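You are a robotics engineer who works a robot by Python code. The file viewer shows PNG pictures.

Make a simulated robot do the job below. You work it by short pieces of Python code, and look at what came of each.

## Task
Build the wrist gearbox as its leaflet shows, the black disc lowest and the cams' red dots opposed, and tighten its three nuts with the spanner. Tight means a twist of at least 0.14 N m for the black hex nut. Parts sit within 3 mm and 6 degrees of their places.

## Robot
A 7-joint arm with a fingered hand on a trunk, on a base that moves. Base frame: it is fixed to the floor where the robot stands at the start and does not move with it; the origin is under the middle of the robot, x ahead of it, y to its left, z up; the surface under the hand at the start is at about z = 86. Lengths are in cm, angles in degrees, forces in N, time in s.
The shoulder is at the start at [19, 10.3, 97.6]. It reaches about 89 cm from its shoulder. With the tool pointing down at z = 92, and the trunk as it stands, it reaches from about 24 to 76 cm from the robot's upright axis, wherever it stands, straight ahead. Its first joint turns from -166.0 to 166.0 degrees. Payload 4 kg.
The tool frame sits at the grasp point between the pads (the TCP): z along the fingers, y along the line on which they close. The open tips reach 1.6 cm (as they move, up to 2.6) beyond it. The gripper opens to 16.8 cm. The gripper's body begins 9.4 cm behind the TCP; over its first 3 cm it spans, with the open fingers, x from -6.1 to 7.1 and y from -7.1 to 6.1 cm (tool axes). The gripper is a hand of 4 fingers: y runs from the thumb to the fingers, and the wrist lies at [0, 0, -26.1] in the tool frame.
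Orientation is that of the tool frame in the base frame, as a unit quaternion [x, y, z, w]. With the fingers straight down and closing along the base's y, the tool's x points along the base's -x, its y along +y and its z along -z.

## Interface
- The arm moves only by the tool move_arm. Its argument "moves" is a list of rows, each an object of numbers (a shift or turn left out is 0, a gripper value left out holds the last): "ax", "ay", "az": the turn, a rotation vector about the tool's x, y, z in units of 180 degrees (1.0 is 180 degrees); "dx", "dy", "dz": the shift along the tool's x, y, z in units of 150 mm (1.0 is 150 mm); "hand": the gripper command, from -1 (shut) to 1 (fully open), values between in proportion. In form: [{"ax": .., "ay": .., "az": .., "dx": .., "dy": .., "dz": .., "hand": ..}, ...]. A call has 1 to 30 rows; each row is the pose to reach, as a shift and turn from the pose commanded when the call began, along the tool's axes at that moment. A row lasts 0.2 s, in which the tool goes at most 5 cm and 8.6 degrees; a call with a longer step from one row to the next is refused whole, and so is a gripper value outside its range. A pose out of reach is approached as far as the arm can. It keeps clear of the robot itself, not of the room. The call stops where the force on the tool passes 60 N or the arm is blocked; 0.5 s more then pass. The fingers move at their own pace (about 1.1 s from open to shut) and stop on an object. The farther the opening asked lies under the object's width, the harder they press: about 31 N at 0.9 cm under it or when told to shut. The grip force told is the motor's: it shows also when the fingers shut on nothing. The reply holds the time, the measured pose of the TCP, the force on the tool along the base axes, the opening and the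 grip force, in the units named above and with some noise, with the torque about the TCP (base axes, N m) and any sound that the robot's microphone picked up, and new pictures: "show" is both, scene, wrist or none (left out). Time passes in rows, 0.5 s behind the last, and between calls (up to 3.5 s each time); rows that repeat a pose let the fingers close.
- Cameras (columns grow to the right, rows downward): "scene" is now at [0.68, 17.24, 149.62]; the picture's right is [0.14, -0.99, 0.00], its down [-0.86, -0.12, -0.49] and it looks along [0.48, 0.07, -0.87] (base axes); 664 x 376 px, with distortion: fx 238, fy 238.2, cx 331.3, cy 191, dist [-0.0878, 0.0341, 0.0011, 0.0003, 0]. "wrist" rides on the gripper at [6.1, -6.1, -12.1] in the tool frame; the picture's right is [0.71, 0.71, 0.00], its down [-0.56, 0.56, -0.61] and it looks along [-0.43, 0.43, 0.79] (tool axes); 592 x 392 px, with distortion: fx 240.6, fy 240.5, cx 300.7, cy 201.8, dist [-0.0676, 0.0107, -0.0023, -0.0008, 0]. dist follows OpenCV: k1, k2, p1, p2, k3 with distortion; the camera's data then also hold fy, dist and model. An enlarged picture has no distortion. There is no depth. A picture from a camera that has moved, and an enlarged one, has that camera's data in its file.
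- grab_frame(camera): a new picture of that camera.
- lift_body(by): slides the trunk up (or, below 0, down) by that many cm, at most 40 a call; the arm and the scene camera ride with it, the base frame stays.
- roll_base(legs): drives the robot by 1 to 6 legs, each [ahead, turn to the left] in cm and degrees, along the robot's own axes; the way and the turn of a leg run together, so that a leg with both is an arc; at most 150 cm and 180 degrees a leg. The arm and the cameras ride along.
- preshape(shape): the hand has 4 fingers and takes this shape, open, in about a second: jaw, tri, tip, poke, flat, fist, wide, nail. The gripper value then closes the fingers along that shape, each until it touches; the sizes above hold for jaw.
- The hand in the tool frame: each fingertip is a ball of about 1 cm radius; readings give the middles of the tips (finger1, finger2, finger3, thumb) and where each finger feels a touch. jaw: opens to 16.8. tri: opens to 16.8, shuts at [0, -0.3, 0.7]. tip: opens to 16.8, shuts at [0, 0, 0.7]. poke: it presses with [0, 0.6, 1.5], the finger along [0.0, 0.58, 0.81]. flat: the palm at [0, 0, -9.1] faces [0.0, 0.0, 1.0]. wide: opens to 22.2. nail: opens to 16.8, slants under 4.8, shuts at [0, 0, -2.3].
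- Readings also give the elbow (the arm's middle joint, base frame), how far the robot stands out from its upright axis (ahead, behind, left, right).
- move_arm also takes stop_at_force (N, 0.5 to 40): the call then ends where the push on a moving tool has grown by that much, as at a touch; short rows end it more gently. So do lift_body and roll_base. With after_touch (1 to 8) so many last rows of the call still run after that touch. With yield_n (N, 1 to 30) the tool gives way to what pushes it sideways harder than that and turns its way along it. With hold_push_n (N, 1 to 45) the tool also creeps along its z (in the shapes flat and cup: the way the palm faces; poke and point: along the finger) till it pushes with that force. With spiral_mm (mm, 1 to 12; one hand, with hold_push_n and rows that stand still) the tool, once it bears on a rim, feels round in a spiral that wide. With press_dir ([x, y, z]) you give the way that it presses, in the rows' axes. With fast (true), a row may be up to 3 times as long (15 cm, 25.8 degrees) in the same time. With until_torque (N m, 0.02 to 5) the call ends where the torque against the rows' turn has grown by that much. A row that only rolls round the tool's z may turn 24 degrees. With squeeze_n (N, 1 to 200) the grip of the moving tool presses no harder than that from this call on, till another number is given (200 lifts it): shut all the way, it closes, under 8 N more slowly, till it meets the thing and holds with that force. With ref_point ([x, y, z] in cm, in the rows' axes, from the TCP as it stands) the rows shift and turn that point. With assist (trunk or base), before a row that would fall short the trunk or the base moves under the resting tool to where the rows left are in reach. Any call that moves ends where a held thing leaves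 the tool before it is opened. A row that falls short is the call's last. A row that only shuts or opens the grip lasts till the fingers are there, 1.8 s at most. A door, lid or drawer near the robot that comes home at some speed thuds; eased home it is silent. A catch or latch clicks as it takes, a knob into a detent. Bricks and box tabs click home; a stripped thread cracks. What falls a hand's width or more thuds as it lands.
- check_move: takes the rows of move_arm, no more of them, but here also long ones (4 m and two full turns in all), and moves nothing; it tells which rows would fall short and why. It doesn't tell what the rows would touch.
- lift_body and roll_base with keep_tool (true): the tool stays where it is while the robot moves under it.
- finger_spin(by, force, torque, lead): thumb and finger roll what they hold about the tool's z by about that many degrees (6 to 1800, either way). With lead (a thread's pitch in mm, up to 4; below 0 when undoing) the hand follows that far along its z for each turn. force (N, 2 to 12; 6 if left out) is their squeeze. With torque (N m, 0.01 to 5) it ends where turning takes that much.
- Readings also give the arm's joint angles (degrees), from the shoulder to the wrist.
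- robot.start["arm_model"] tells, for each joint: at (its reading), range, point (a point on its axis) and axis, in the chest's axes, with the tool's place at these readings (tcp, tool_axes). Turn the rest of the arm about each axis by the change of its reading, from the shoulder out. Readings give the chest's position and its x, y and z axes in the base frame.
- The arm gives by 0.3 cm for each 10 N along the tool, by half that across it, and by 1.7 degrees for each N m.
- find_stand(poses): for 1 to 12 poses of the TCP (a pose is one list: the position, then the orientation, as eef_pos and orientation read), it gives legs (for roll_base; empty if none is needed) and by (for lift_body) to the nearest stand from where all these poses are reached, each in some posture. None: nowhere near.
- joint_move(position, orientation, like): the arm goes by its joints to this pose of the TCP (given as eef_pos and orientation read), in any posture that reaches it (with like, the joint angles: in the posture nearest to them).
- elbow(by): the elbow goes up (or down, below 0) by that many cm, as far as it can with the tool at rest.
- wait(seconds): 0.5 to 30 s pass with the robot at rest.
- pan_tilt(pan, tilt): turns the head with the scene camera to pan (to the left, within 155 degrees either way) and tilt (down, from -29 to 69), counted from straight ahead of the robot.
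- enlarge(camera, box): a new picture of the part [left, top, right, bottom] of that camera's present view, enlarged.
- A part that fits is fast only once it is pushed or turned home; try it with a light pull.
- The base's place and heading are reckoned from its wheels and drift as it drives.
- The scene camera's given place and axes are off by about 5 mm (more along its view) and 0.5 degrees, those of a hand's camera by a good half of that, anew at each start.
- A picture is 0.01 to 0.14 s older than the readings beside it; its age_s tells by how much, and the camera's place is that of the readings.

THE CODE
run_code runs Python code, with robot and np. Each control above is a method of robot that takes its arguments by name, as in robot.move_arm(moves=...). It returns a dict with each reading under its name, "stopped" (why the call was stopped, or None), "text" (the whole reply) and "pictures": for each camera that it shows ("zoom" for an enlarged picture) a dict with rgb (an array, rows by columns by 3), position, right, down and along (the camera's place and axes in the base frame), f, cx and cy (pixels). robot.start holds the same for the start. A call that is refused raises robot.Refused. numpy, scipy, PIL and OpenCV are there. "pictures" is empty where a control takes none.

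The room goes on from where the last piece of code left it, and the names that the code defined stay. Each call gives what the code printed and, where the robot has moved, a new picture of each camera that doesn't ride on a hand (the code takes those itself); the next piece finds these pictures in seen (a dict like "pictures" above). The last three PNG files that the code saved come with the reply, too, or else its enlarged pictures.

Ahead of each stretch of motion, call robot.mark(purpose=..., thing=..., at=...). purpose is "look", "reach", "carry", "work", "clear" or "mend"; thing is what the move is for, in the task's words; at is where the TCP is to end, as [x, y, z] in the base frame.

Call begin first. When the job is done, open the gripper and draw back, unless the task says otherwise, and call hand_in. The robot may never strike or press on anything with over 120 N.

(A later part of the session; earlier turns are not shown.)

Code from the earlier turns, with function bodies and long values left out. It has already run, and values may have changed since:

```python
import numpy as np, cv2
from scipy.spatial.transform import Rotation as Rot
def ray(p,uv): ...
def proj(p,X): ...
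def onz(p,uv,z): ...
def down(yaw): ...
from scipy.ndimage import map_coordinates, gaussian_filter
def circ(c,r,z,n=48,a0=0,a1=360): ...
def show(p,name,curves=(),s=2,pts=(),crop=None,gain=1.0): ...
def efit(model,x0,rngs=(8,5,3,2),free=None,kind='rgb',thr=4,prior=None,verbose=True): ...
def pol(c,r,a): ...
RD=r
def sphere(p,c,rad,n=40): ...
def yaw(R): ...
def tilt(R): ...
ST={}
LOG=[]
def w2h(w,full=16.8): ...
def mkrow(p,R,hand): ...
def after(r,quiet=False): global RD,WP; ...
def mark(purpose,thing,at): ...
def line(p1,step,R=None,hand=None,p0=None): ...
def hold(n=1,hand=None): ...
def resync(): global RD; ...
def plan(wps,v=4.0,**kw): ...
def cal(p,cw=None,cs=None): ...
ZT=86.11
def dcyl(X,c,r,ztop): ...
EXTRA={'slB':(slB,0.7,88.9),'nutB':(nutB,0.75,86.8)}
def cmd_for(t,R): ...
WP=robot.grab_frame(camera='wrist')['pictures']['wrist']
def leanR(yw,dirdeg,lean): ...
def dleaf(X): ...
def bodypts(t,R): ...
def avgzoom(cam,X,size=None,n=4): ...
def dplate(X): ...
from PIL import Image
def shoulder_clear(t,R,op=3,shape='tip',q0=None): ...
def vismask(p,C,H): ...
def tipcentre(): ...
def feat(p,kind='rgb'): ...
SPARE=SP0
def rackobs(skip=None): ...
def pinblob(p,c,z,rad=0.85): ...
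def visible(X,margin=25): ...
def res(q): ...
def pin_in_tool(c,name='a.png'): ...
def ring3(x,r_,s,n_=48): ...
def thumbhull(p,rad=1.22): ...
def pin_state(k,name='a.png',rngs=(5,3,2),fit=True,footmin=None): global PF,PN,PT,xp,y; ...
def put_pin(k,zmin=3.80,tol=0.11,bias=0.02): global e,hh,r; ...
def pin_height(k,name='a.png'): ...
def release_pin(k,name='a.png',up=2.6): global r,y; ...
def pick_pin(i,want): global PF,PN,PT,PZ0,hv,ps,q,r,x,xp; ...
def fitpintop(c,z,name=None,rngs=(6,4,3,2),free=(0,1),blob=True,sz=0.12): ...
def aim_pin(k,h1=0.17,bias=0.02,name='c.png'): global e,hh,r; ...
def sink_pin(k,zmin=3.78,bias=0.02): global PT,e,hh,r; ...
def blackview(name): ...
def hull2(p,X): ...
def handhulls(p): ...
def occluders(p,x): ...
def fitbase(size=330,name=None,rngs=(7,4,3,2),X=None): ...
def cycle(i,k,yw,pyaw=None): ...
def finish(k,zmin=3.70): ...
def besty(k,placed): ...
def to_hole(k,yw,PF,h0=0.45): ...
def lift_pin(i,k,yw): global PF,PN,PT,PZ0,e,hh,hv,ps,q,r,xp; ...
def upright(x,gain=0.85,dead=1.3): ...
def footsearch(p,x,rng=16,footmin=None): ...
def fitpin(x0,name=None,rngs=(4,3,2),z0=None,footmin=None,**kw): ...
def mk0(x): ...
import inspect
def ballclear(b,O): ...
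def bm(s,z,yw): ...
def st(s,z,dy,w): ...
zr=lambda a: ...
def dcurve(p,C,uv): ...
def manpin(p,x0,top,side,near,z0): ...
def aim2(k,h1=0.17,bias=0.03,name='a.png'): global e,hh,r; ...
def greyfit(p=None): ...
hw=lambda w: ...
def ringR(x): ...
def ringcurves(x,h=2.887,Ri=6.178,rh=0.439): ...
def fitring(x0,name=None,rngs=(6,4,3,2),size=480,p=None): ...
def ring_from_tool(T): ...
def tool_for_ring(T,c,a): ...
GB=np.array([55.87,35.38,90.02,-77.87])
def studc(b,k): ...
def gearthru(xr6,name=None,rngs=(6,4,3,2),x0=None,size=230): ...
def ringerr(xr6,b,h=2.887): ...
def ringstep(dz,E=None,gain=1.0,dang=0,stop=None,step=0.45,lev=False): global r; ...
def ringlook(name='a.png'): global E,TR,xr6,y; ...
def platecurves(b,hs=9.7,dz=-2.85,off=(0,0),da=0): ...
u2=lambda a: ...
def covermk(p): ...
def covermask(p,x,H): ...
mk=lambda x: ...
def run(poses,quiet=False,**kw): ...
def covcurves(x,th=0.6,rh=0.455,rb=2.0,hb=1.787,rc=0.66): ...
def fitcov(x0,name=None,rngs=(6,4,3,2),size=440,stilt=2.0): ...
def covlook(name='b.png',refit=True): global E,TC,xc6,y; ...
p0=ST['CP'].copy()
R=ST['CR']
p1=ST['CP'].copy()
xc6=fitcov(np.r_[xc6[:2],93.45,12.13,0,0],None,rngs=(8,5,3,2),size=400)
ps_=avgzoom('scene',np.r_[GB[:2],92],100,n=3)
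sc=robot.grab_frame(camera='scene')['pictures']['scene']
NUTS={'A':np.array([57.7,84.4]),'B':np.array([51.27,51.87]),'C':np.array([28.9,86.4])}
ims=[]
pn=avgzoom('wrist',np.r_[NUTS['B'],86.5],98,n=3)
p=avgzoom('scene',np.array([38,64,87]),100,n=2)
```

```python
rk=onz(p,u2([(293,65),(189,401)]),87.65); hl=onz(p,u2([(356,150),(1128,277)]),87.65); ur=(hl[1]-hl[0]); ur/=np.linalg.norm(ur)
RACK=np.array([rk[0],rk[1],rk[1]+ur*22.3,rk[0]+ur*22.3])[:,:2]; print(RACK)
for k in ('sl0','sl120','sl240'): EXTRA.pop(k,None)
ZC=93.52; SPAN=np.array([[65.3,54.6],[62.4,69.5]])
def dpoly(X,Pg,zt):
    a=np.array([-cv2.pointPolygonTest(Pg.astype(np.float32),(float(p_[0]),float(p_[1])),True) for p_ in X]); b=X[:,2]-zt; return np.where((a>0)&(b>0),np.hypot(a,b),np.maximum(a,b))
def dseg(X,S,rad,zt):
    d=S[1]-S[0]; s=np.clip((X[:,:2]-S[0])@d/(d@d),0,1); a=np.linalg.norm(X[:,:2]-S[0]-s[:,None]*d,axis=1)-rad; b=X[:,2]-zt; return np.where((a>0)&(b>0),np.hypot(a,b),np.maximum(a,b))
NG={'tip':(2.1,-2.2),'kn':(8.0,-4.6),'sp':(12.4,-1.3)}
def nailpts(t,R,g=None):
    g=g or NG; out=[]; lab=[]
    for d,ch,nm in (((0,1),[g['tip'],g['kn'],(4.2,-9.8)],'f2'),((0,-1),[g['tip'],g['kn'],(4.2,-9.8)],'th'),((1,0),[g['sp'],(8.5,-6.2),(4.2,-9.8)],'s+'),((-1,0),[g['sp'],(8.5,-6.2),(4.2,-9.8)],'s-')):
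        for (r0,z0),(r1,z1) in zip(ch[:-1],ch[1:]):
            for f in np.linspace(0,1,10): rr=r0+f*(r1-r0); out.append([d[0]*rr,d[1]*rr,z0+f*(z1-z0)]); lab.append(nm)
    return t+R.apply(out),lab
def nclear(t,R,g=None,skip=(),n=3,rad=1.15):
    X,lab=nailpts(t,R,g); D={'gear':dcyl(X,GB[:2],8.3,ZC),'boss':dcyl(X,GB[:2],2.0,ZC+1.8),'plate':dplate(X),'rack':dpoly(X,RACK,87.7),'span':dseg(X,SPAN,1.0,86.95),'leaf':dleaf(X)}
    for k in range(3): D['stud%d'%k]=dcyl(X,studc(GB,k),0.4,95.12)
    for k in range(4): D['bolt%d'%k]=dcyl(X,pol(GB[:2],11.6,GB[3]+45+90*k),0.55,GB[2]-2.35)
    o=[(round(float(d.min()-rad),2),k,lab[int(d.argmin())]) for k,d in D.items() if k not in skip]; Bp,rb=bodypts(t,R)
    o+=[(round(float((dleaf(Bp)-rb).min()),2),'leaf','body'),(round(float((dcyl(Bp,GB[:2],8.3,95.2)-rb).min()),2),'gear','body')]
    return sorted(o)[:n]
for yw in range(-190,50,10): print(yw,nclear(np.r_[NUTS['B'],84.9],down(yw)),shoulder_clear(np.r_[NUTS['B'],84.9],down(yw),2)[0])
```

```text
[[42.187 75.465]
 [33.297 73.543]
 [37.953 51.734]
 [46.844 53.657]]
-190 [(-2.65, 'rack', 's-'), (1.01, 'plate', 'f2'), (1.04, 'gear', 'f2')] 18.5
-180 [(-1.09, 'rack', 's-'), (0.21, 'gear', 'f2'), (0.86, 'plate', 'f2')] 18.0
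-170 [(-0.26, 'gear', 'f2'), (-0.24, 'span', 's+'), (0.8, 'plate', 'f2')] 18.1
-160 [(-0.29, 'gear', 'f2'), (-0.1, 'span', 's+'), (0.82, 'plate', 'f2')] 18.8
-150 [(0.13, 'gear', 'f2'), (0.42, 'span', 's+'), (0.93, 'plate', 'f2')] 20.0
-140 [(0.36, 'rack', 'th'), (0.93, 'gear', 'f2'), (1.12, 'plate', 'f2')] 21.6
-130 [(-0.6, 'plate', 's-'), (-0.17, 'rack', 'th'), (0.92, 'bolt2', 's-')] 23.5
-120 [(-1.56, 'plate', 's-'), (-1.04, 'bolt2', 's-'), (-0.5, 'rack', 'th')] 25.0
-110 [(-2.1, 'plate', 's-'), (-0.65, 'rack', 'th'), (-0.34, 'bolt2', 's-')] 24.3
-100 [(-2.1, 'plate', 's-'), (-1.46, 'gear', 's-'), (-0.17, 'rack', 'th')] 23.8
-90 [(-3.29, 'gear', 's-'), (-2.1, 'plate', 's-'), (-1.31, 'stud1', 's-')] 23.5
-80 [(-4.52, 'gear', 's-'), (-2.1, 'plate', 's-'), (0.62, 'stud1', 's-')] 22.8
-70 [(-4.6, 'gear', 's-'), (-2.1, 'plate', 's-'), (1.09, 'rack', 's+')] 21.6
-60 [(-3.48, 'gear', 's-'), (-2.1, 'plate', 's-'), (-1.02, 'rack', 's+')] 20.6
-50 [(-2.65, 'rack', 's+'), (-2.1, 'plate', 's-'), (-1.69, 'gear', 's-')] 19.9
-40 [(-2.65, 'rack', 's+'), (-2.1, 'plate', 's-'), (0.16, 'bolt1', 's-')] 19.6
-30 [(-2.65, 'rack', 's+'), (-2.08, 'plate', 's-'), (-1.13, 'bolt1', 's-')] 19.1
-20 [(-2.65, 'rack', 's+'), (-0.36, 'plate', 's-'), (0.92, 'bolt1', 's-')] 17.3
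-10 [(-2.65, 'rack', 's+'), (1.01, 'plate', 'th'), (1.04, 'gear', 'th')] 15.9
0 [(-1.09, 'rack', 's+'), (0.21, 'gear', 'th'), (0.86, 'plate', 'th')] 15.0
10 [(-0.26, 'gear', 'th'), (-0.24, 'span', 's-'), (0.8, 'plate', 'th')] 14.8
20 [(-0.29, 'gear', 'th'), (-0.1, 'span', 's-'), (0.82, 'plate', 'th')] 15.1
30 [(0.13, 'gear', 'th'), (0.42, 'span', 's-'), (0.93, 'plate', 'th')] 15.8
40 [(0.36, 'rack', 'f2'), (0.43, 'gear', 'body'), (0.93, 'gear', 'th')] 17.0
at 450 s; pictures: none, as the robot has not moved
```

```python
def hexc(c,z,a,af=1.3,m=7,lo=0.15):
    V=[np.r_[pol(c,af/3**.5,a+30+60*k),z] for k in range(7)]
    return [V[k]+(V[k+1]-V[k])*np.linspace(lo,1-lo,m)[:,None] for k in range(6)]   # a = direction of a flat's normal
def nutscore(p,c,z,a,G,h=0.65,rb=0.41,H=()):
    T=hexc(c,z,a); Bt=hexc(c,z-h,a); vv=p['position'][:2]-np.array(c[:2]); vv/=np.linalg.norm(vv); C=[]
    for k in range(6):
        f=pol((0,0),1,a+60+60*k)@vv; C.append(Bt[k] if f>0.15 else T[k])
    C=np.vstack(C+[circ(c,rb,z,16)]); uv=proj(p,C); return np.sqrt(np.minimum(map_coordinates(G,[uv[:,1],uv[:,0]],order=1,mode='nearest'),25)).mean()
def nutmk(p,h=0.65,H=()):
    def m(x,ref=None):
        ref=x if ref is None else ref; c,z,a=x[:2],x[2],x[3]; T=hexc(c,z,a); Bt=hexc(c,z-h,a); vv=p['position'][:2]-ref[:2]; vv/=np.linalg.norm(vv); o=[]
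        for k in range(6):
            f=pol((0,0),1,ref[3]+60+60*k)@vv; o.append((p,T[k],False))
            if f>0.25: o.append((p,Bt[k],False))
        return o+[(p,circ(c,x[4],z,24),True)]
    return m
def fitnut(p,c,z,a=None,rng=0.5,name=None,free=(0,1,3,4),H=(),gain=1.8):
    F=feat(p,'rgb'); G=np.sqrt((np.gradient(F,axis=0)**2).sum(2)+(np.gradient(F,axis=1)**2).sum(2)); c=np.array(c[:2],float)
    st=rng/6; best=max((nutscore(p,c+[i,j],z,a_,G),i,j,a_) for i in np.arange(-rng,rng+1e-6,st) for j in np.arange(-rng,rng+1e-6,st) for a_ in (np.arange(0,60,10.) if a is None else a+np.array([-6,0,6.])))
    c=c+best[1:3]; best=max((nutscore(p,c+[i,j],z,a_,G),i,j,a_) for i in np.linspace(-st,st,7) for j in np.linspace(-st,st,7) for a_ in best[3]+np.arange(-6,6.1,3))
    x0=np.r_[c+best[1:3],z,best[3],0.41]; m=nutmk(p); ms=[vismask(p,q[1],H) for q in m(x0)]; mk=lambda x:[q+(k,) for q,k in zip(m(x,x0),ms)]
    x=efit(mk,x0,free=free,rngs=(2.5,2),thr=0.8,verbose=False)
    fitnut.im=show(p,name,[q[1][q[3]] for q in mk(x)],gain=gain); return x
ims=[]; NUT={}
for k in 'AC':
    p=avgzoom('scene',np.r_[NUTS[k],86.4],30,n=4); NUT[k]=fitnut(p,NUTS[k],86.72); ims.append(fitnut.im[:,330:1000]); print(k,NUT[k])
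Image.fromarray(np.hstack(ims)).save('a.png')
```

```text
A [57.924 84.784 86.72  52.281  0.45 ]
C [28.865 86.357 86.72  49.996  0.453]
at 450 s; pictures: a.png
```

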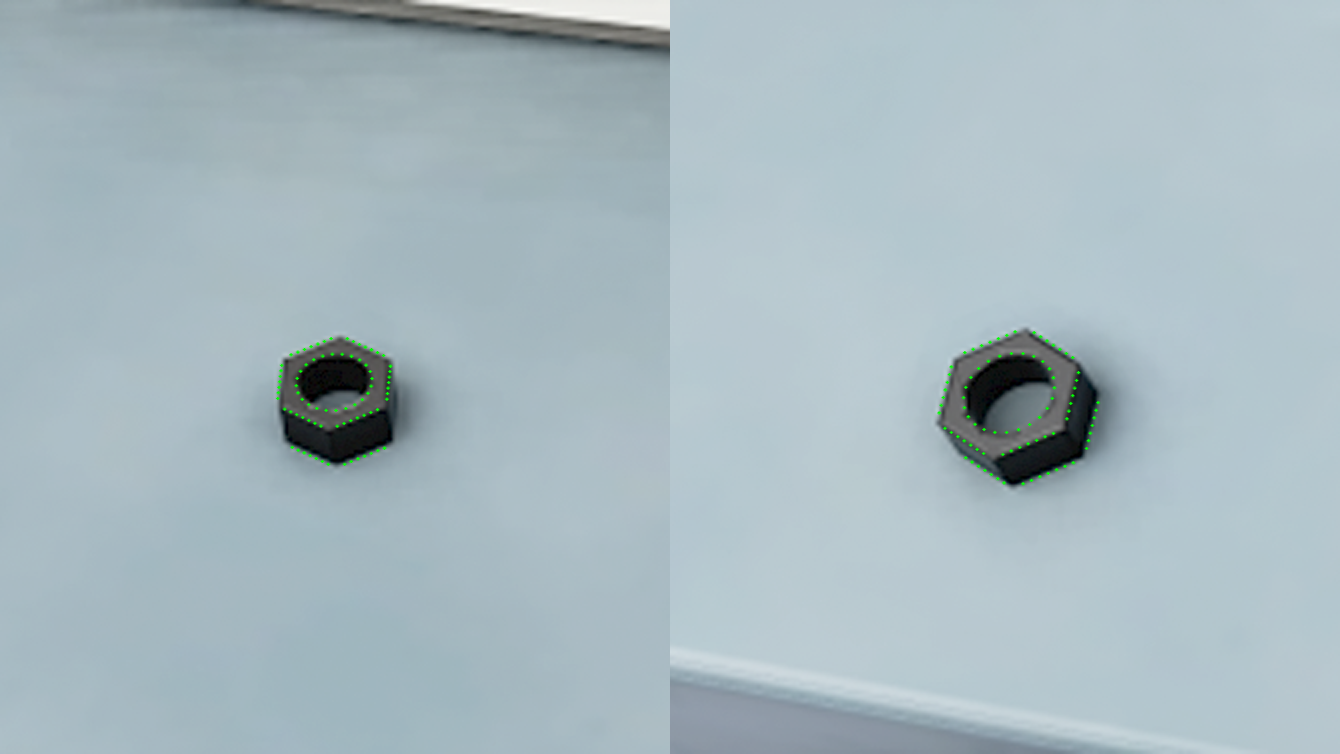

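```python
mark('reach','black hex nut',np.r_[NUT['C'][:2],85.0])
after(robot.preshape(shape='nail')); ST['hand']=1.0; resync()
Rn=down(-100); hv=np.r_[NUT['C'][:2],89.5]; p0=ST['CP'].copy(); d=hv[:2]-p0[:2]; u=d/np.linalg.norm(d)
ps=plan([(np.r_[p0[:2]+u*14,99.6],None,w2h(9)),(np.r_[hv[:2]-u*7,95.0],Rn,w2h(2.4)),(hv,Rn,w2h(2.4),2.2)],blend=1.5,v=4.5,w=8)
print([(p_.round(0).tolist(),round(8.4*(h_+1),1)) for p_,R_,h_ in ps]); print(min(shoulder_clear(p_,R_,8)[0] for p_,R_,_ in ps))
txt=robot.check_move(moves=[mkrow(*q_) for q_ in ps+[(np.r_[hv[:2],84.8],Rn,None)]])['text']; print(txt); assert 'every row' in txt
r=run(ps); print(RD['fingertips'])
show(cal(WP),'a.png')
p=avgzoom('scene',np.r_[hv[:2],90],140,n=2); show(p,'b.png')
```

```text
t 451.3 stop: None | tcp [55.667 35.304 99.345] yaw -92.56 tilt [-0.207  0.855] err [-0.234 -0.137 -0.04 ] trunk [-54.2, 4.8]
    {'ft_force': [-0.1, 0.2, 0.5], 'ft_torque': [-0.02, 0.0, -0.02], 'grip_width': 16.81, 'finger_force': 0.0, 'joint angles': [-37.0, 77.2, -1.8, 112.2, -2.2, 70.1, -20.6], 'stops so far': '3, the hardest at 103 N'}
   resync cmd [55.91  35.378 99.433] yaw -92.73 tilt [-0.159  1.078] meas-cmd [-0.243 -0.075 -0.088]
[([55.0, 36.0, 99.0], 16.2), ([54.0, 39.0, 99.0], 14.8), ([52.0, 42.0, 100.0], 12.6), ([50.0, 46.0, 100.0], 10.2), ([48.0, 50.0, 99.0], 8.6), ([46.0, 54.0, 99.0], 7.8), ([44.0, 57.0, 98.0], 7.0), ([42.0, 61.0, 98.0], 6.2), ([40.0, 65.0, 97.0], 5.4), ([38.0, 69.0, 97.0], 4.7), ([36.0, 73.0, 96.0], 3.9), ([34.0, 77.0, 95.0], 3.1), ([32.0, 80.0, 95.0], 2.5), ([32.0, 81.0, 94.0], 2.4), ([31.0, 83.0, 93.0], 2.4), ([30.0, 84.0, 91.0], 2.4), ([29.0, 86.0, 90.0], 2.4), ([29.0, 86.0, 90.0], 2.4)]
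17.9
every row is in reach
fingertips at the last pose, as now bent (base frame): [[30.9, 97.8, 85.5], [37.9, 84.6, 84.1], [26.8, 74.5, 85.6], [19.7, 87.8, 84.1]]
t 455.5 stop: None | tcp [28.652 86.238 89.399] yaw -99.86 tilt [ 0.174 -0.276] err [-0.213 -0.119 -0.101] trunk [-54.2, 4.8]
    {'ft_force': [-0.5, -0.2, -0.1], 'ft_torque': [0.02, -0.01, 0.03], 'grip_width': 2.48, 'finger_force': 0.1, 'joint angles': [-90.2, 38.5, 21.9, 102.2, 0.3, 56.0, 76.2], "joints allow a turn about the tool's z of": [100.0, -260.0], 'stops so far': '3, the hardest at 103 N'}
[[12.42, 0.0, -1.18], [-0.01, 2.1, -2.34], [-12.37, 0.05, -1.2], [0.02, -2.22, -2.41]]
at 456 s; pictures: scene, a.png, b.png
```

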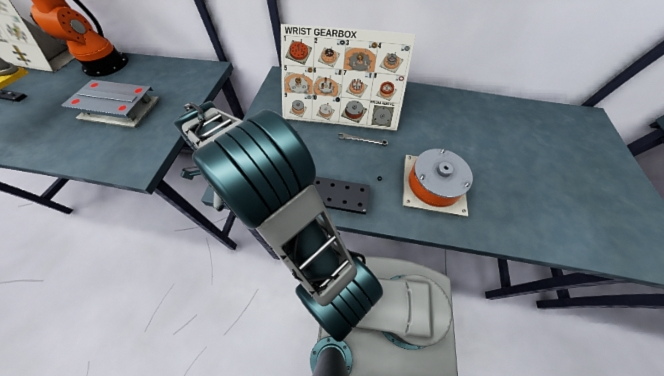

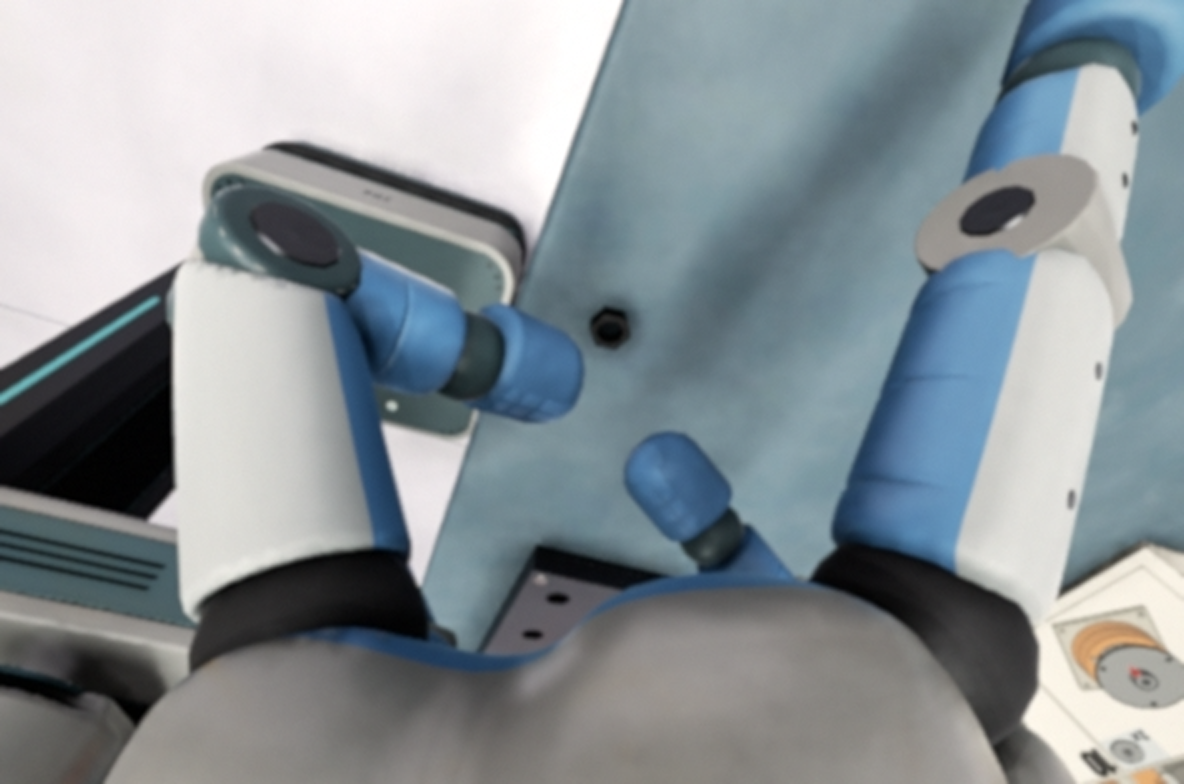

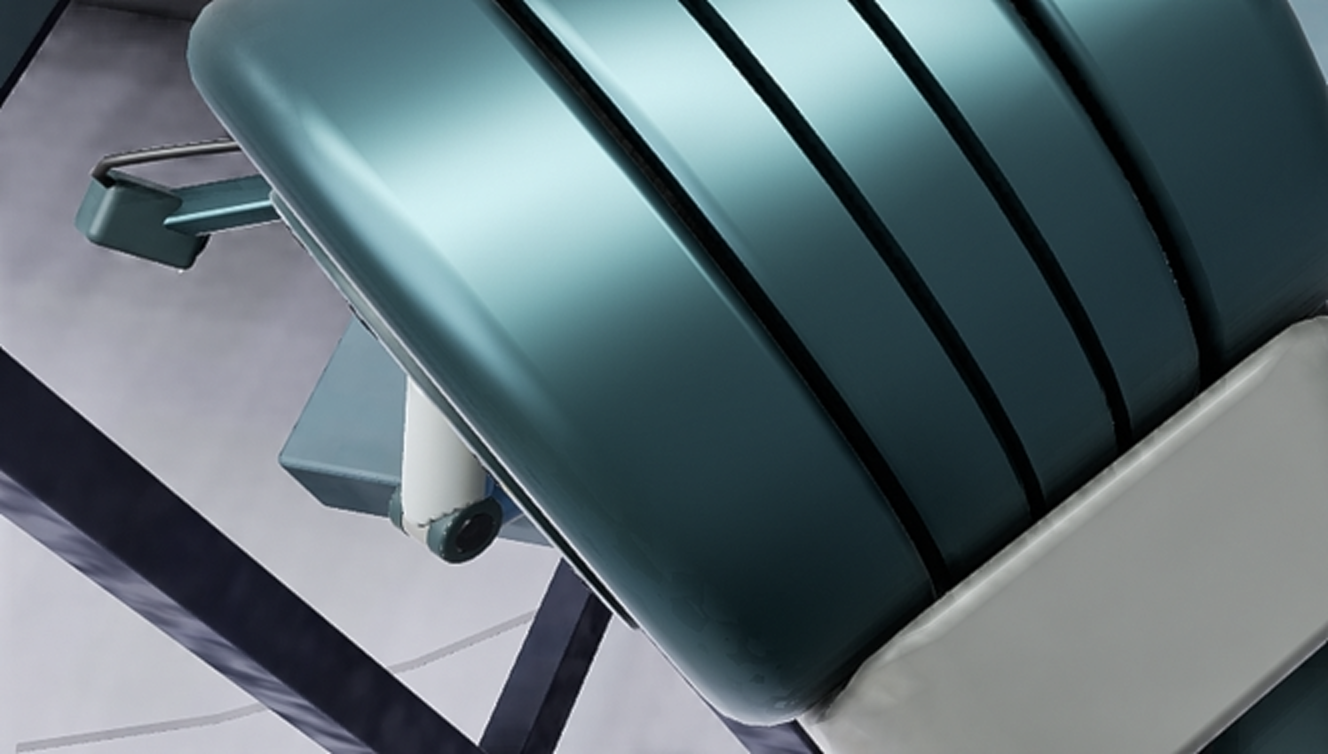

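```python
scn=cal(sc); Tc=onz(scn,u2([(405,402),(544,133),(690,462),(880,489)]),86.08); print('table corner, left-far, front pts',Tc[:,:2])
W=cal(WP); print('front edge (wrist)',onz(W,u2([(622,4),(530,265),(425,580)]),86.08)[:,:2])
t,R=ST['M']
def onplane(p,uv,n,p0):
    d=ray(p,uv); return p['position']+d*(((p0-p['position'])@n)/(d@n))[:,None]
kx=R.apply([1,0,0]); print('thumb knuckle',R.inv().apply(onplane(W,u2([(295,232)]),kx,t+kx*1.1)-t),'mid joint',R.inv().apply(onplane(W,u2([(478,357),(535,367)]),kx,t)-t))
p=avgzoom('wrist',np.r_[NUT['C'][:2],86.5],98,n=4); xn=fitnut(p,NUT['C'][:2]+[-0.1,-0.1],86.72,a=50,rng=0.5,name='a.png',free=(0,1,2,3),gain=2.2); print(xn)
p=avgzoom('wrist',t+R.apply([0,-0.5,-2.2]),150,n=3); show(p,'b.png')
```

```text
table corner, left-far, front pts [[ 22.766  99.182]
 [ 90.442 114.28 ]
 [ 31.023  55.638]
 [ 37.447  29.987]]
front edge (wrist) [[23.875 93.9  ]
 [25.459 86.639]
 [29.794 66.776]]
thumb knuckle [[ 1.1   -7.466 -5.07 ]] mid joint [[ 0.    -3.837 -3.183]
 [ 0.    -2.394 -2.036]]
[28.939 86.321 86.621 50.179  0.41 ]
at 456 s; pictures: a.png, b.png
```

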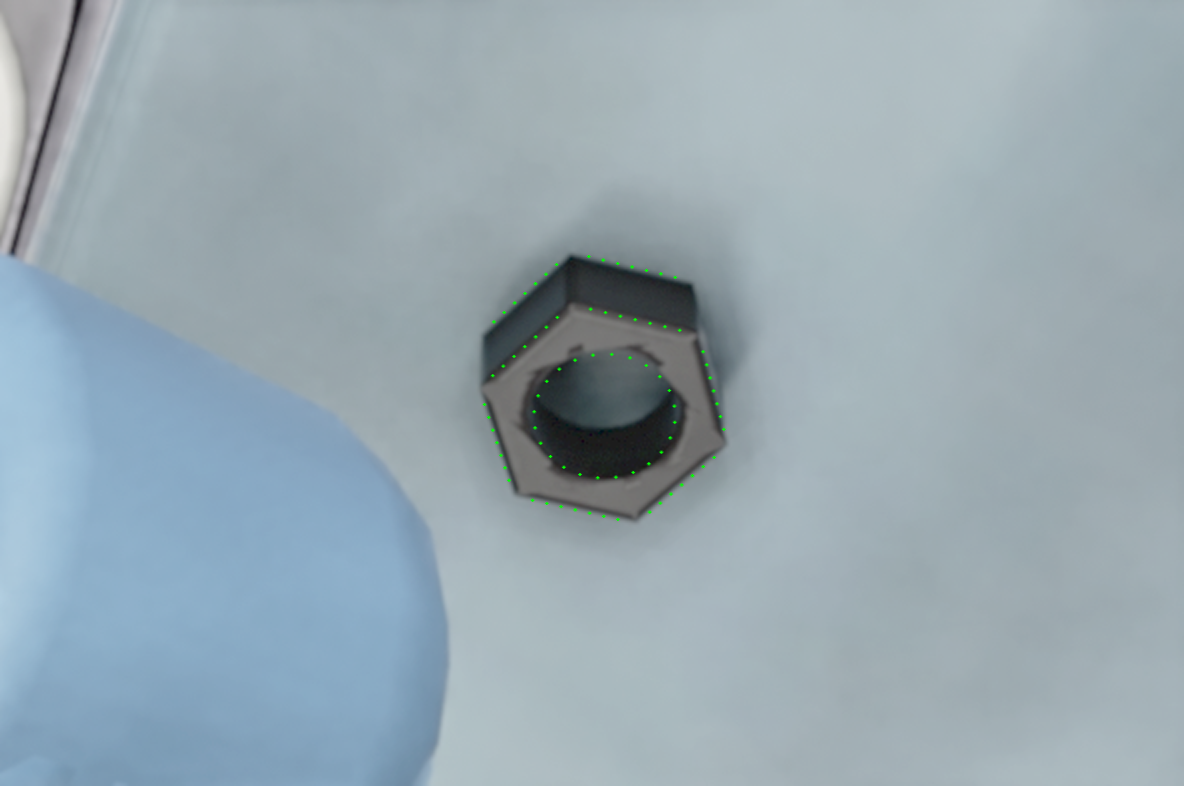

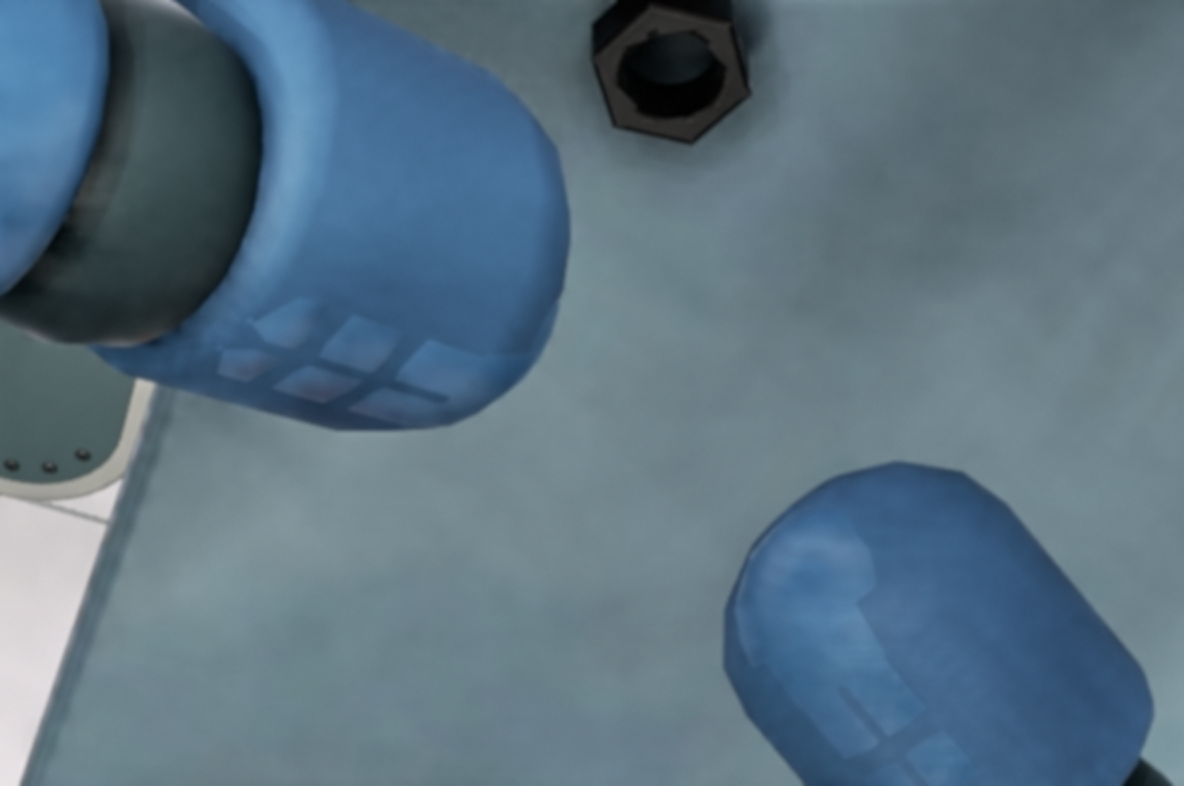

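```python
tc=tipcentre(); Rn=down(-101); ZTn=xn[2]-0.65
tg,Rc=cmd_for(np.r_[xn[:2],ZTn+0.2]-Rn.apply([tc[0],tc[1],0]),Rn); p0=ST['CP'].copy()
ps=[(p0+(tg-p0)*np.array([min(1,f*2)]*2+[f]),Rc,None) for f in (0.3,0.65,0.88,1)]
r=run(ps); print(RD['fingertips'],RD.get('touch'))
r=run(line(ST['CP']+[0,0,-1.6],0.16),stop_at_force=5); print(RD['fingertips'],RD.get('touch'))
p=avgzoom('wrist',np.r_[xn[:2],86.5],130,n=3); show(p,'a.png',gain=1.5)
```

```text
t 456.8 stop: None | tcp [29.221 86.413 86.184] yaw -101.16 tilt [-0.208  0.226] err [ 0.011 -0.011 -0.087] trunk [-54.2, 4.8]
    {'ft_force': [0.3, 0.1, -0.2], 'ft_torque': [0.02, 0.03, 0.01], 'grip_width': 2.49, 'finger_force': 0.1, 'joint angles': [-89.9, 38.9, 25.5, 104.2, -0.3, 50.2, 77.3], "joints allow a turn about the tool's z of": [100.0, -260.0], 'stops so far': '3, the hardest at 103 N'}
[[12.39, -0.05, -1.3], [-0.01, 2.1, -2.34], [-12.37, 0.05, -1.2], [0.02, -2.22, -2.41]] None
t 459.4 stop: stopped in row 10: the force on the tool changed by as much as was asked; the commanded pose now lies on the row's line, as far along as the tool got | tcp [29.079 86.476 85.118] yaw -101.28 tilt [0.    0.905] err [-0.131  0.052  0.446] trunk [-54.1, 4.9]
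    {'ft_force': [-0.3, 0.7, 2.5], 'ft_torque': [0.29, -0.05, -0.01], 'grip_width': 2.49, 'finger_force': 0.1, 'touch': [[12.67, -0.01, -0.71], None, None, None], 'joint angles': [-90.0, 39.2, 26.3, 105.6, -0.7, 47.1, 77.4], "joints allow a turn about the tool's z of": [100.0, -270.0], 'stops so far': '3, the hardest at 103 N', 'stopped in row 10': "the force on the tool changed by as much as was asked; the commanded pose now lies on the row's line, as far along as the tool got"}
   resync cmd [29.247 86.433 84.918] yaw -101.14 tilt [-0.169  0.277] meas-cmd [-0.168  0.043  0.201]
[[12.65, -0.01, -1.53], [-0.01, 2.1, -2.34], [-12.37, 0.05, -1.2], [0.02, -2.22, -2.41]] [[12.67, -0.01, -0.71], None, None, None]
at 459 s; pictures: scene, a.png
```

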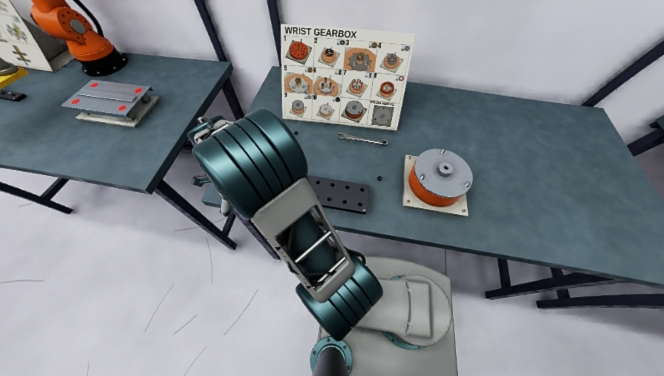

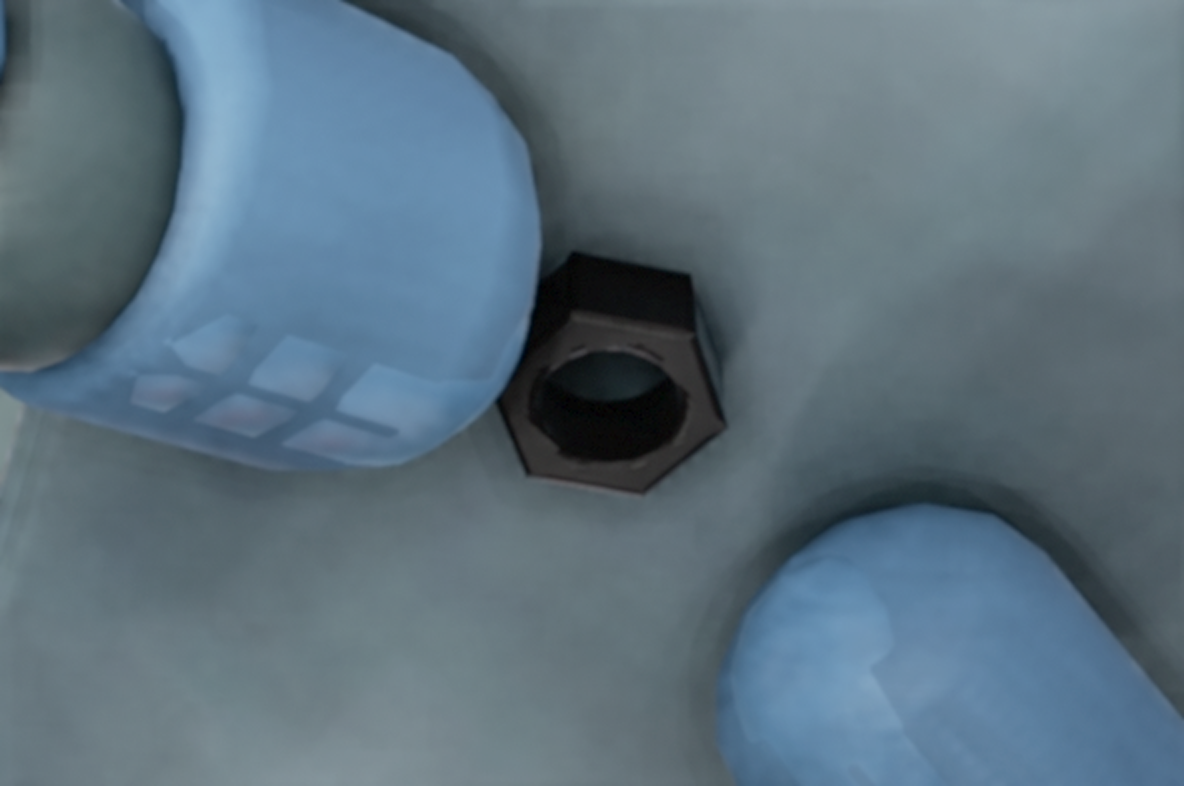

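```python
def nailhulls(p,rad=1.08):
    t,R=ST['M']; H=[]
    for i in (1,3):
        f=np.array(RD['fingertips'][i],float); s=np.sign(f[1]) or (1 if i==1 else -1); dirn=np.array([0,s*0.89,-0.45]) if f[2]<-1 else np.array([0,s*0.64,-0.77])
        H.append(hull2(p,np.vstack([sphere(p,t+R.apply(f),rad),sphere(p,t+R.apply(f+dirn*3),rad+0.05)])))
    return [h_ for h_ in H if h_ is not None]
def nut_in_tool(c,z,a,name='a.png',rng=0.3,free=(0,1,2,3)):
    p=avgzoom('wrist',np.r_[c[:2],z-0.3],110,n=4); x=fitnut(p,c,z,a=a,rng=rng,name=name,free=free,H=nailhulls(p)[1:],gain=2.2); t,R=ST['M']; q=R.inv().apply(x[:3]-t)
    print('nut',x,'top in tool',q,'tips mid',tipcentre(),'flat vs pinch %.1f'%((x[3]-yaw(R)-90+30)%60-30)); return x,q
xn,q=nut_in_tool(xn[:2],86.67,50)
```

```text
nut [29.043 86.354 86.641 50.096  0.41 ] top in tool [-0.103 -0.016 -1.525] tips mid [ 0.005 -0.06  -2.375] flat vs pinch 1.4
at 459 s; pictures: a.png
```

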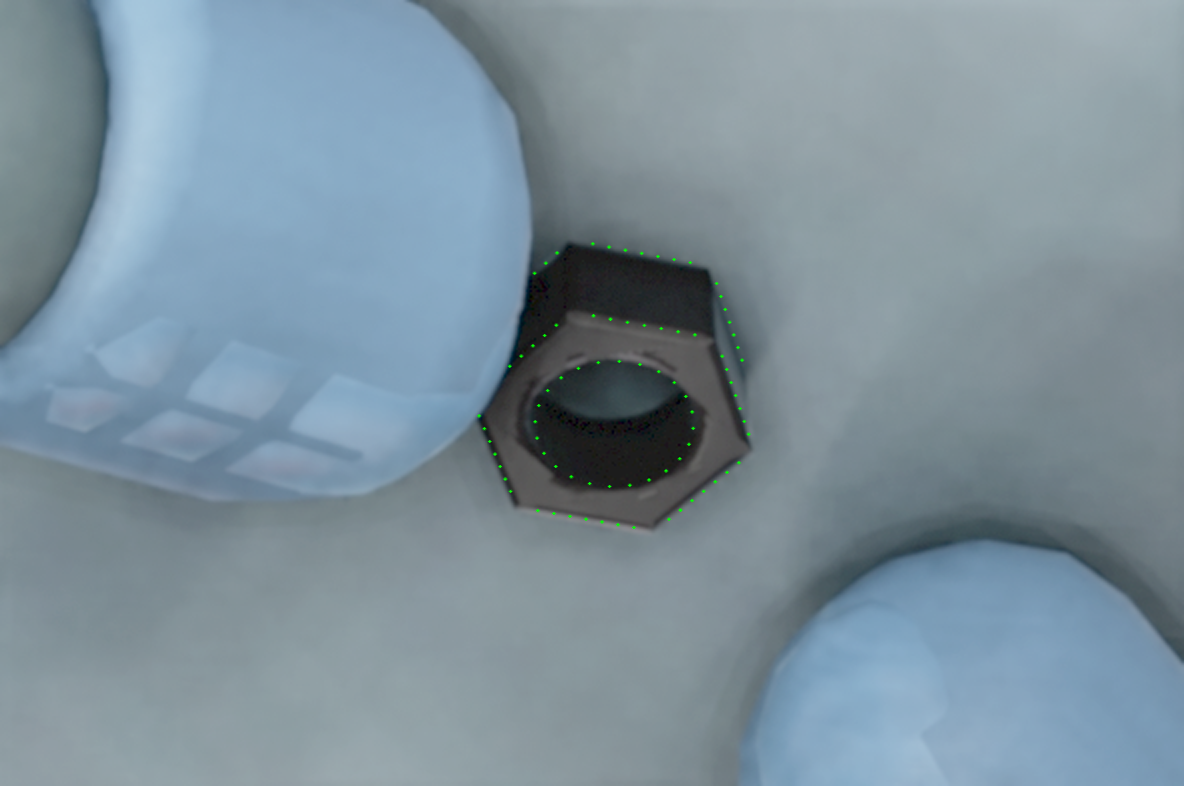

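```python
t,R=ST['M']; p1=ST['CP']+R.apply([-0.1,0.02,0])+[0,0,-0.25]
r=run([(p1,ST['CR'],None)]+line(p1+[0,0,-0.4],0.1,p0=p1),stop_at_force=8); print(RD['fingertips'],RD.get('touch'))
xn,q=nut_in_tool(xn[:2],xn[2],50)
```

```text
t 461.2 stop: stopped in row 5: the force on the tool changed by as much as was asked; the commanded pose now lies on the row's line, as far along as the tool got | tcp [29.1   86.533 84.96 ] yaw -100.92 tilt [0.497 3.039] err [-0.148  0.201  0.694] trunk [-54.1, 4.9]
    {'ft_force': [-0.5, 1.1, 4.0], 'ft_torque': [0.47, -0.08, -0.01], 'grip_width': 2.49, 'finger_force': 0.1, 'touch': [[12.21, 0.01, -0.41], None, None, None], 'joint angles': [-90.4, 40.2, 25.3, 107.8, -1.3, 43.9, 77.0], "joints allow a turn about the tool's z of": [100.0, -260.0], 'stops so far': '3, the hardest at 103 N', 'stopped in row 5': "the force on the tool changed by as much as was asked; the commanded pose now lies on the row's line, as far along as the tool got"}
   resync cmd [29.275 86.529 84.725] yaw -101.03 tilt [0.213 2.089] meas-cmd [-0.175  0.004  0.235]
[[12.28, 0.04, -1.17], [-0.01, 2.1, -2.34], [-12.37, 0.05, -1.2], [0.02, -2.22, -2.41]] [[12.21, 0.01, -0.41], None, None, None]
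nut [28.912 86.398 86.822 50.306  0.41 ] top in tool [-0.068 -0.162 -1.867] tips mid [ 0.005 -0.06  -2.375] flat vs pinch 1.2
at 461 s; pictures: scene, a.png
```

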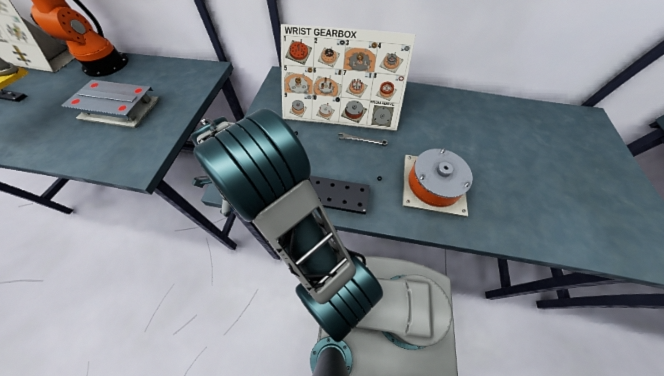

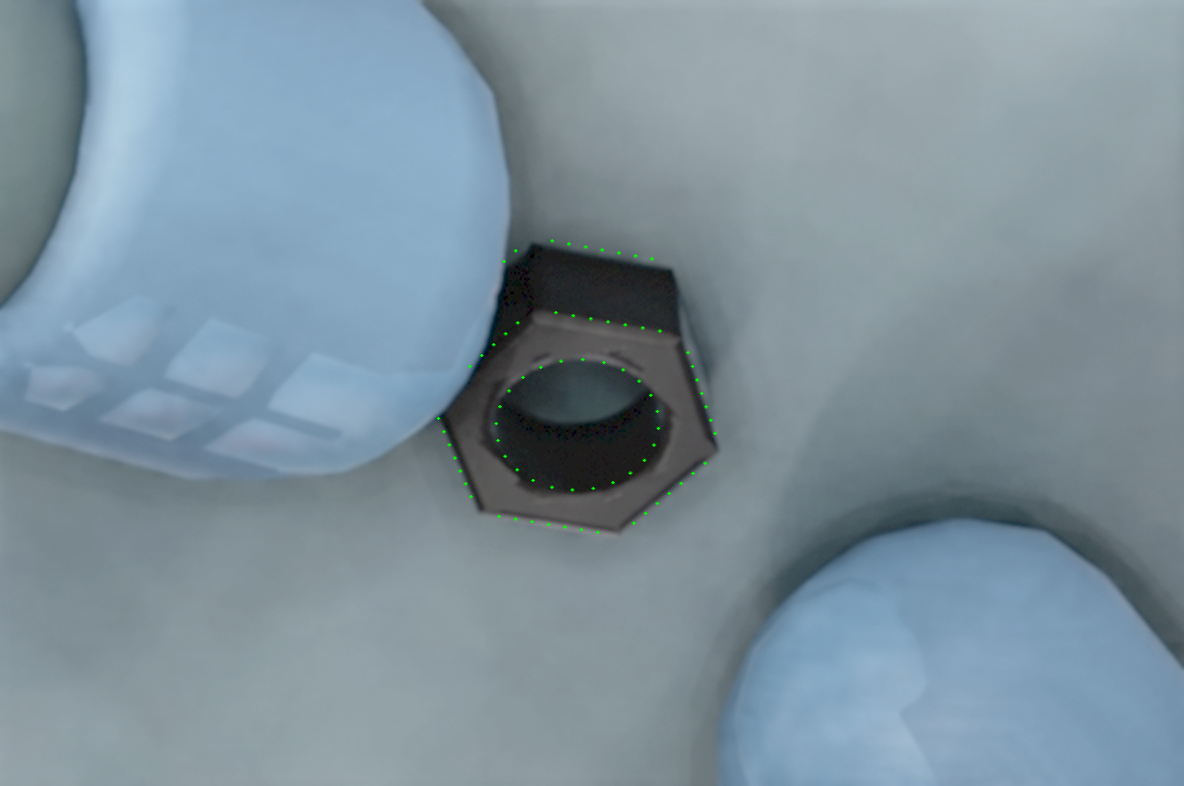

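```python
t,R=ST['M']; cN=np.r_[xn[:2]+[0.08,-0.04],86.42]   # nut's middle (mean of the two fits)
R2=leanR(-104,76,7.5); tc=tipcentre()
tg=cN-R2.apply([0,tc[1],-1.52]); print(tg,t,tilt(R2),ST['CP'])
e0=np.array([-0.12,0.0,0.02]); p0=ST['CP'].copy(); Rr=ST['CR']; D=(R2*Rr.inv()).as_rotvec()
ps=[(p0+(tg-e0-p0)*f+[0,0,0.1*(1-f)],Rot.from_rotvec(D*f)*Rr,None) for f in (0.5,1)]
r=run(ps); print(RD['fingertips'],RD.get('touch'))
xn,q=nut_in_tool(cN[:2],86.68,50)
```

```text
[29.098 86.536 84.913] [29.1   86.533 84.96 ] [1.809 7.256] [29.275 86.529 84.725]
t 462.1 stop: None | tcp [29.087 86.434 84.899] yaw -104.01 tilt [1.815 7.045] err [-0.131 -0.101  0.006] trunk [-54.1, 4.9]
    {'ft_force': [0.4, 0.4, 0.3], 'ft_torque': [-0.03, 0.0, -0.01], 'grip_width': 2.49, 'finger_force': 0.0, 'joint angles': [-92.1, 42.9, 22.3, 112.9, -1.9, 37.5, 79.3], "joints allow a turn about the tool's z of": [90.0, -270.0], 'stops so far': '3, the hardest at 103 N'}
[[12.31, 0.03, -1.06], [-0.01, 2.1, -2.34], [-12.37, 0.05, -1.2], [0.02, -2.22, -2.41]] None
nut [29.017 86.38  86.649 50.146  0.41 ] top in tool [ 0.153 -0.053 -1.745] tips mid [ 0.005 -0.06  -2.375] flat vs pinch 4.2
at 462 s; pictures: scene, a.png
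```

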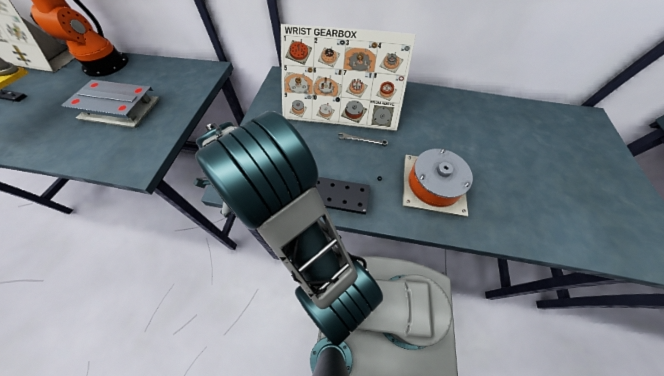

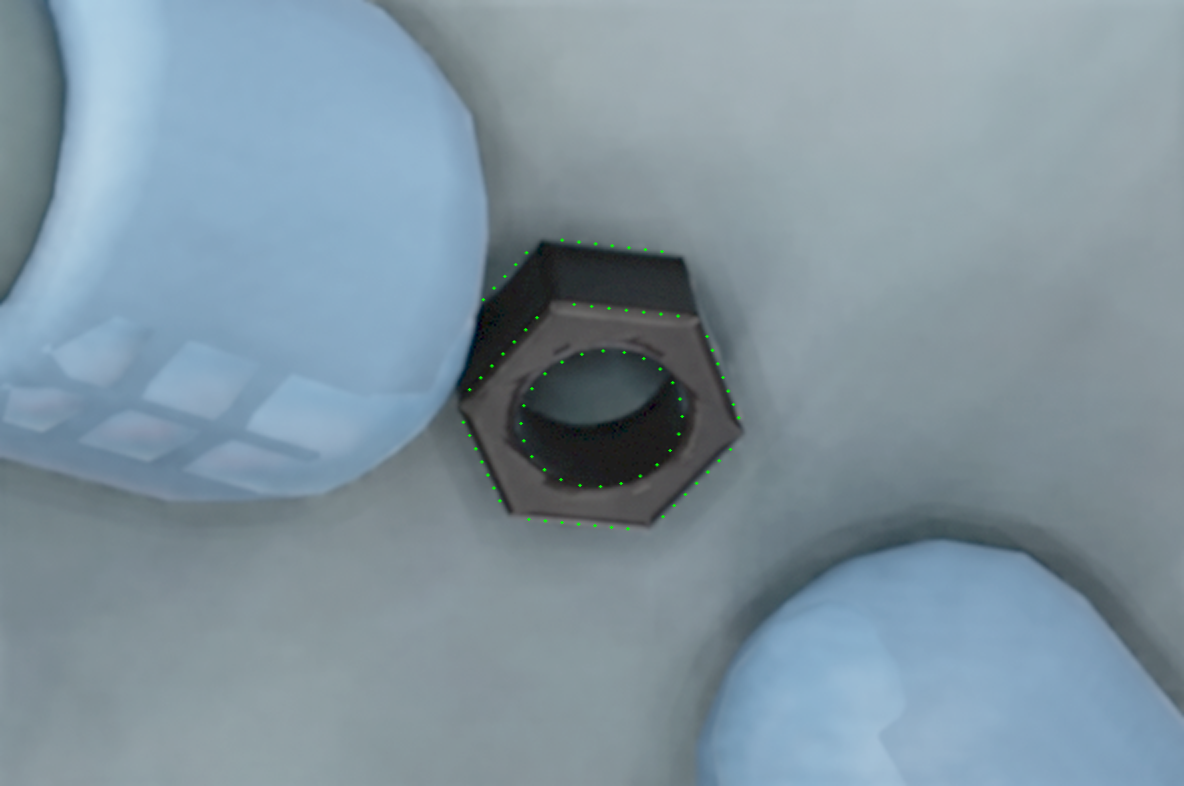

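```python
t,R=ST['M']; p1=ST['CP']+R.apply([0.1,0,0.1])
r=run([(p1,ST['CR'],None)]*5,hold_push_n=3); print(RD['fingertips'],RD.get('touch'))
xn,q=nut_in_tool(xn[:2],xn[2],50)
```

```text
t 463.2 stop: None | tcp [29.013 86.528 84.612] yaw -103.95 tilt [1.767 7.174] err [-0.232 -0.116 -0.194] trunk [-54.1, 4.9]
    {'ft_force': [0.0, -0.2, 3.8], 'mean force': [0.01, 0.36, 2.09], 'ft_torque': [-0.02, 0.03, -0.03], 'grip_width': 2.4, 'finger_force': 0.0, 'touch': [None, [-0.62, 1.57, -1.45], None, [-0.61, -1.73, -1.35]], 'joint angles': [-91.9, 42.6, 22.9, 112.5, -1.9, 37.3, 79.3], "joints allow a turn about the tool's z of": [90.0, -270.0], 'stops so far': '3, the hardest at 103 N'}
   resync cmd [29.238 86.605 84.587] yaw -103.99 tilt [1.812 7.25 ] meas-cmd [-0.225 -0.077  0.025]
[[12.41, 0.05, -1.16], [-0.01, 2.1, -2.34], [-12.37, 0.05, -1.2], [0.04, -2.16, -2.36]] [None, [-0.62, 1.57, -1.45], None, [-0.61, -1.73, -1.35]]
nut [28.878 86.301 86.596 49.766  0.41 ] top in tool [ 0.005 -0.077 -2.   ] tips mid [ 0.015 -0.03  -2.35 ] flat vs pinch 3.7
at 463 s; pictures: scene, a.png
```

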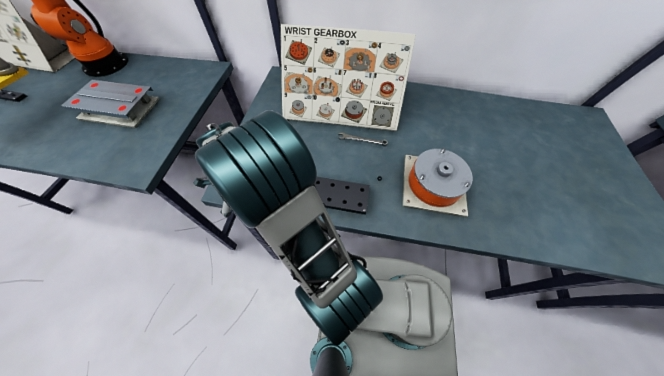

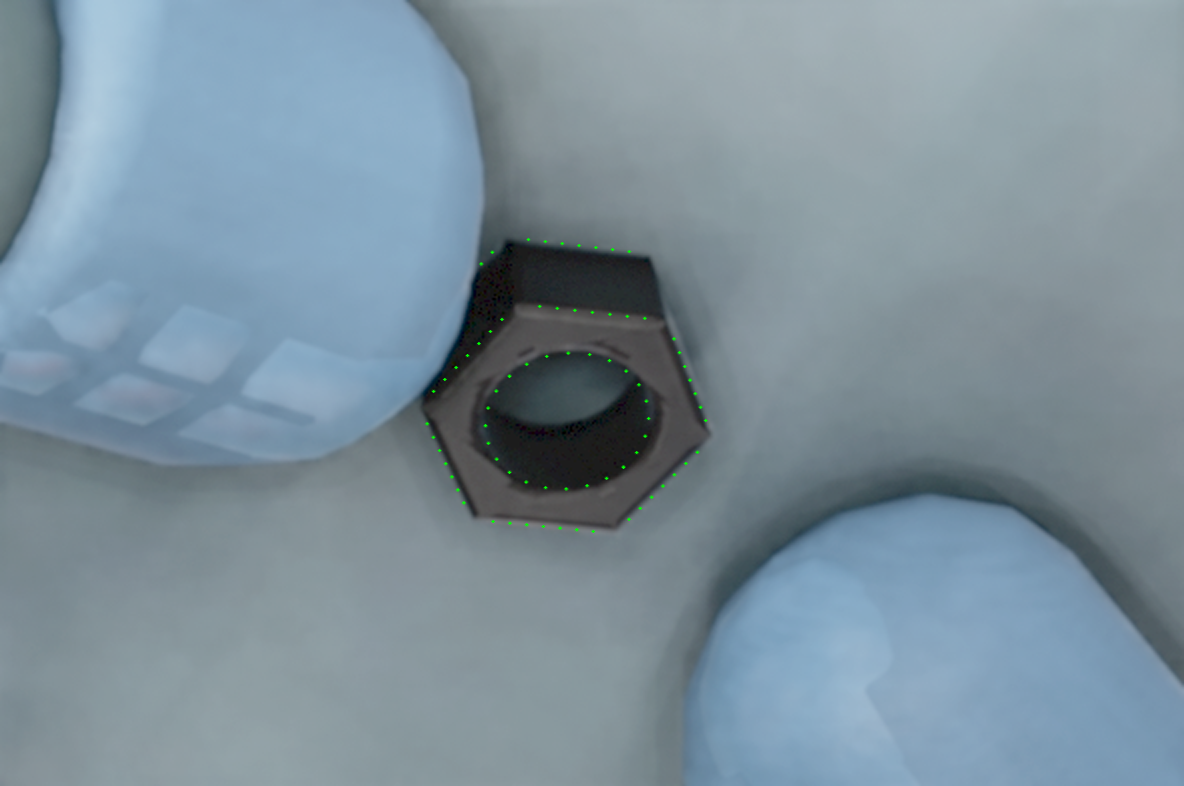

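```python
r=run(hold(2,-1.0),squeeze_n=5,hold_push_n=3); print(RD['fingertips'],RD.get('touch'))
p=avgzoom('wrist',np.r_[xn[:2],86.4],110,n=4); show(p,'a.png',gain=2.0)
```

```text
t 464.1 stop: None | tcp [29.001 86.496 84.646] yaw -103.94 tilt [1.797 7.163] err [-0.237 -0.109  0.059] trunk [-54.1, 4.9]
    {'ft_force': [-0.6, 0.7, 2.2], 'mean force': [-0.2, -0.14, 3.21], 'ft_torque': [0.01, -0.01, 0.02], 'grip_width': 0.71, 'finger_force': 5.1, 'touch': [None, [-0.18, 0.78, -1.82], None, [0.06, -0.56, -1.91]], 'joint angles': [-91.9, 42.6, 22.9, 112.5, -1.8, 37.3, 79.3], "joints allow a turn about the tool's z of": [90.0, -270.0], 'stops so far': '3, the hardest at 103 N'}
   resync cmd [29.246 86.631 84.56 ] yaw -103.99 tilt [1.81  7.264] meas-cmd [-0.245 -0.135  0.086]
[[12.41, 0.05, -1.16], [0.0, 1.36, -2.26], [-12.37, 0.05, -1.2], [-0.06, -1.33, -2.4]] [None, [-0.18, 0.78, -1.82], None, [0.06, -0.56, -1.91]]
at 464 s; pictures: scene, a.png
```

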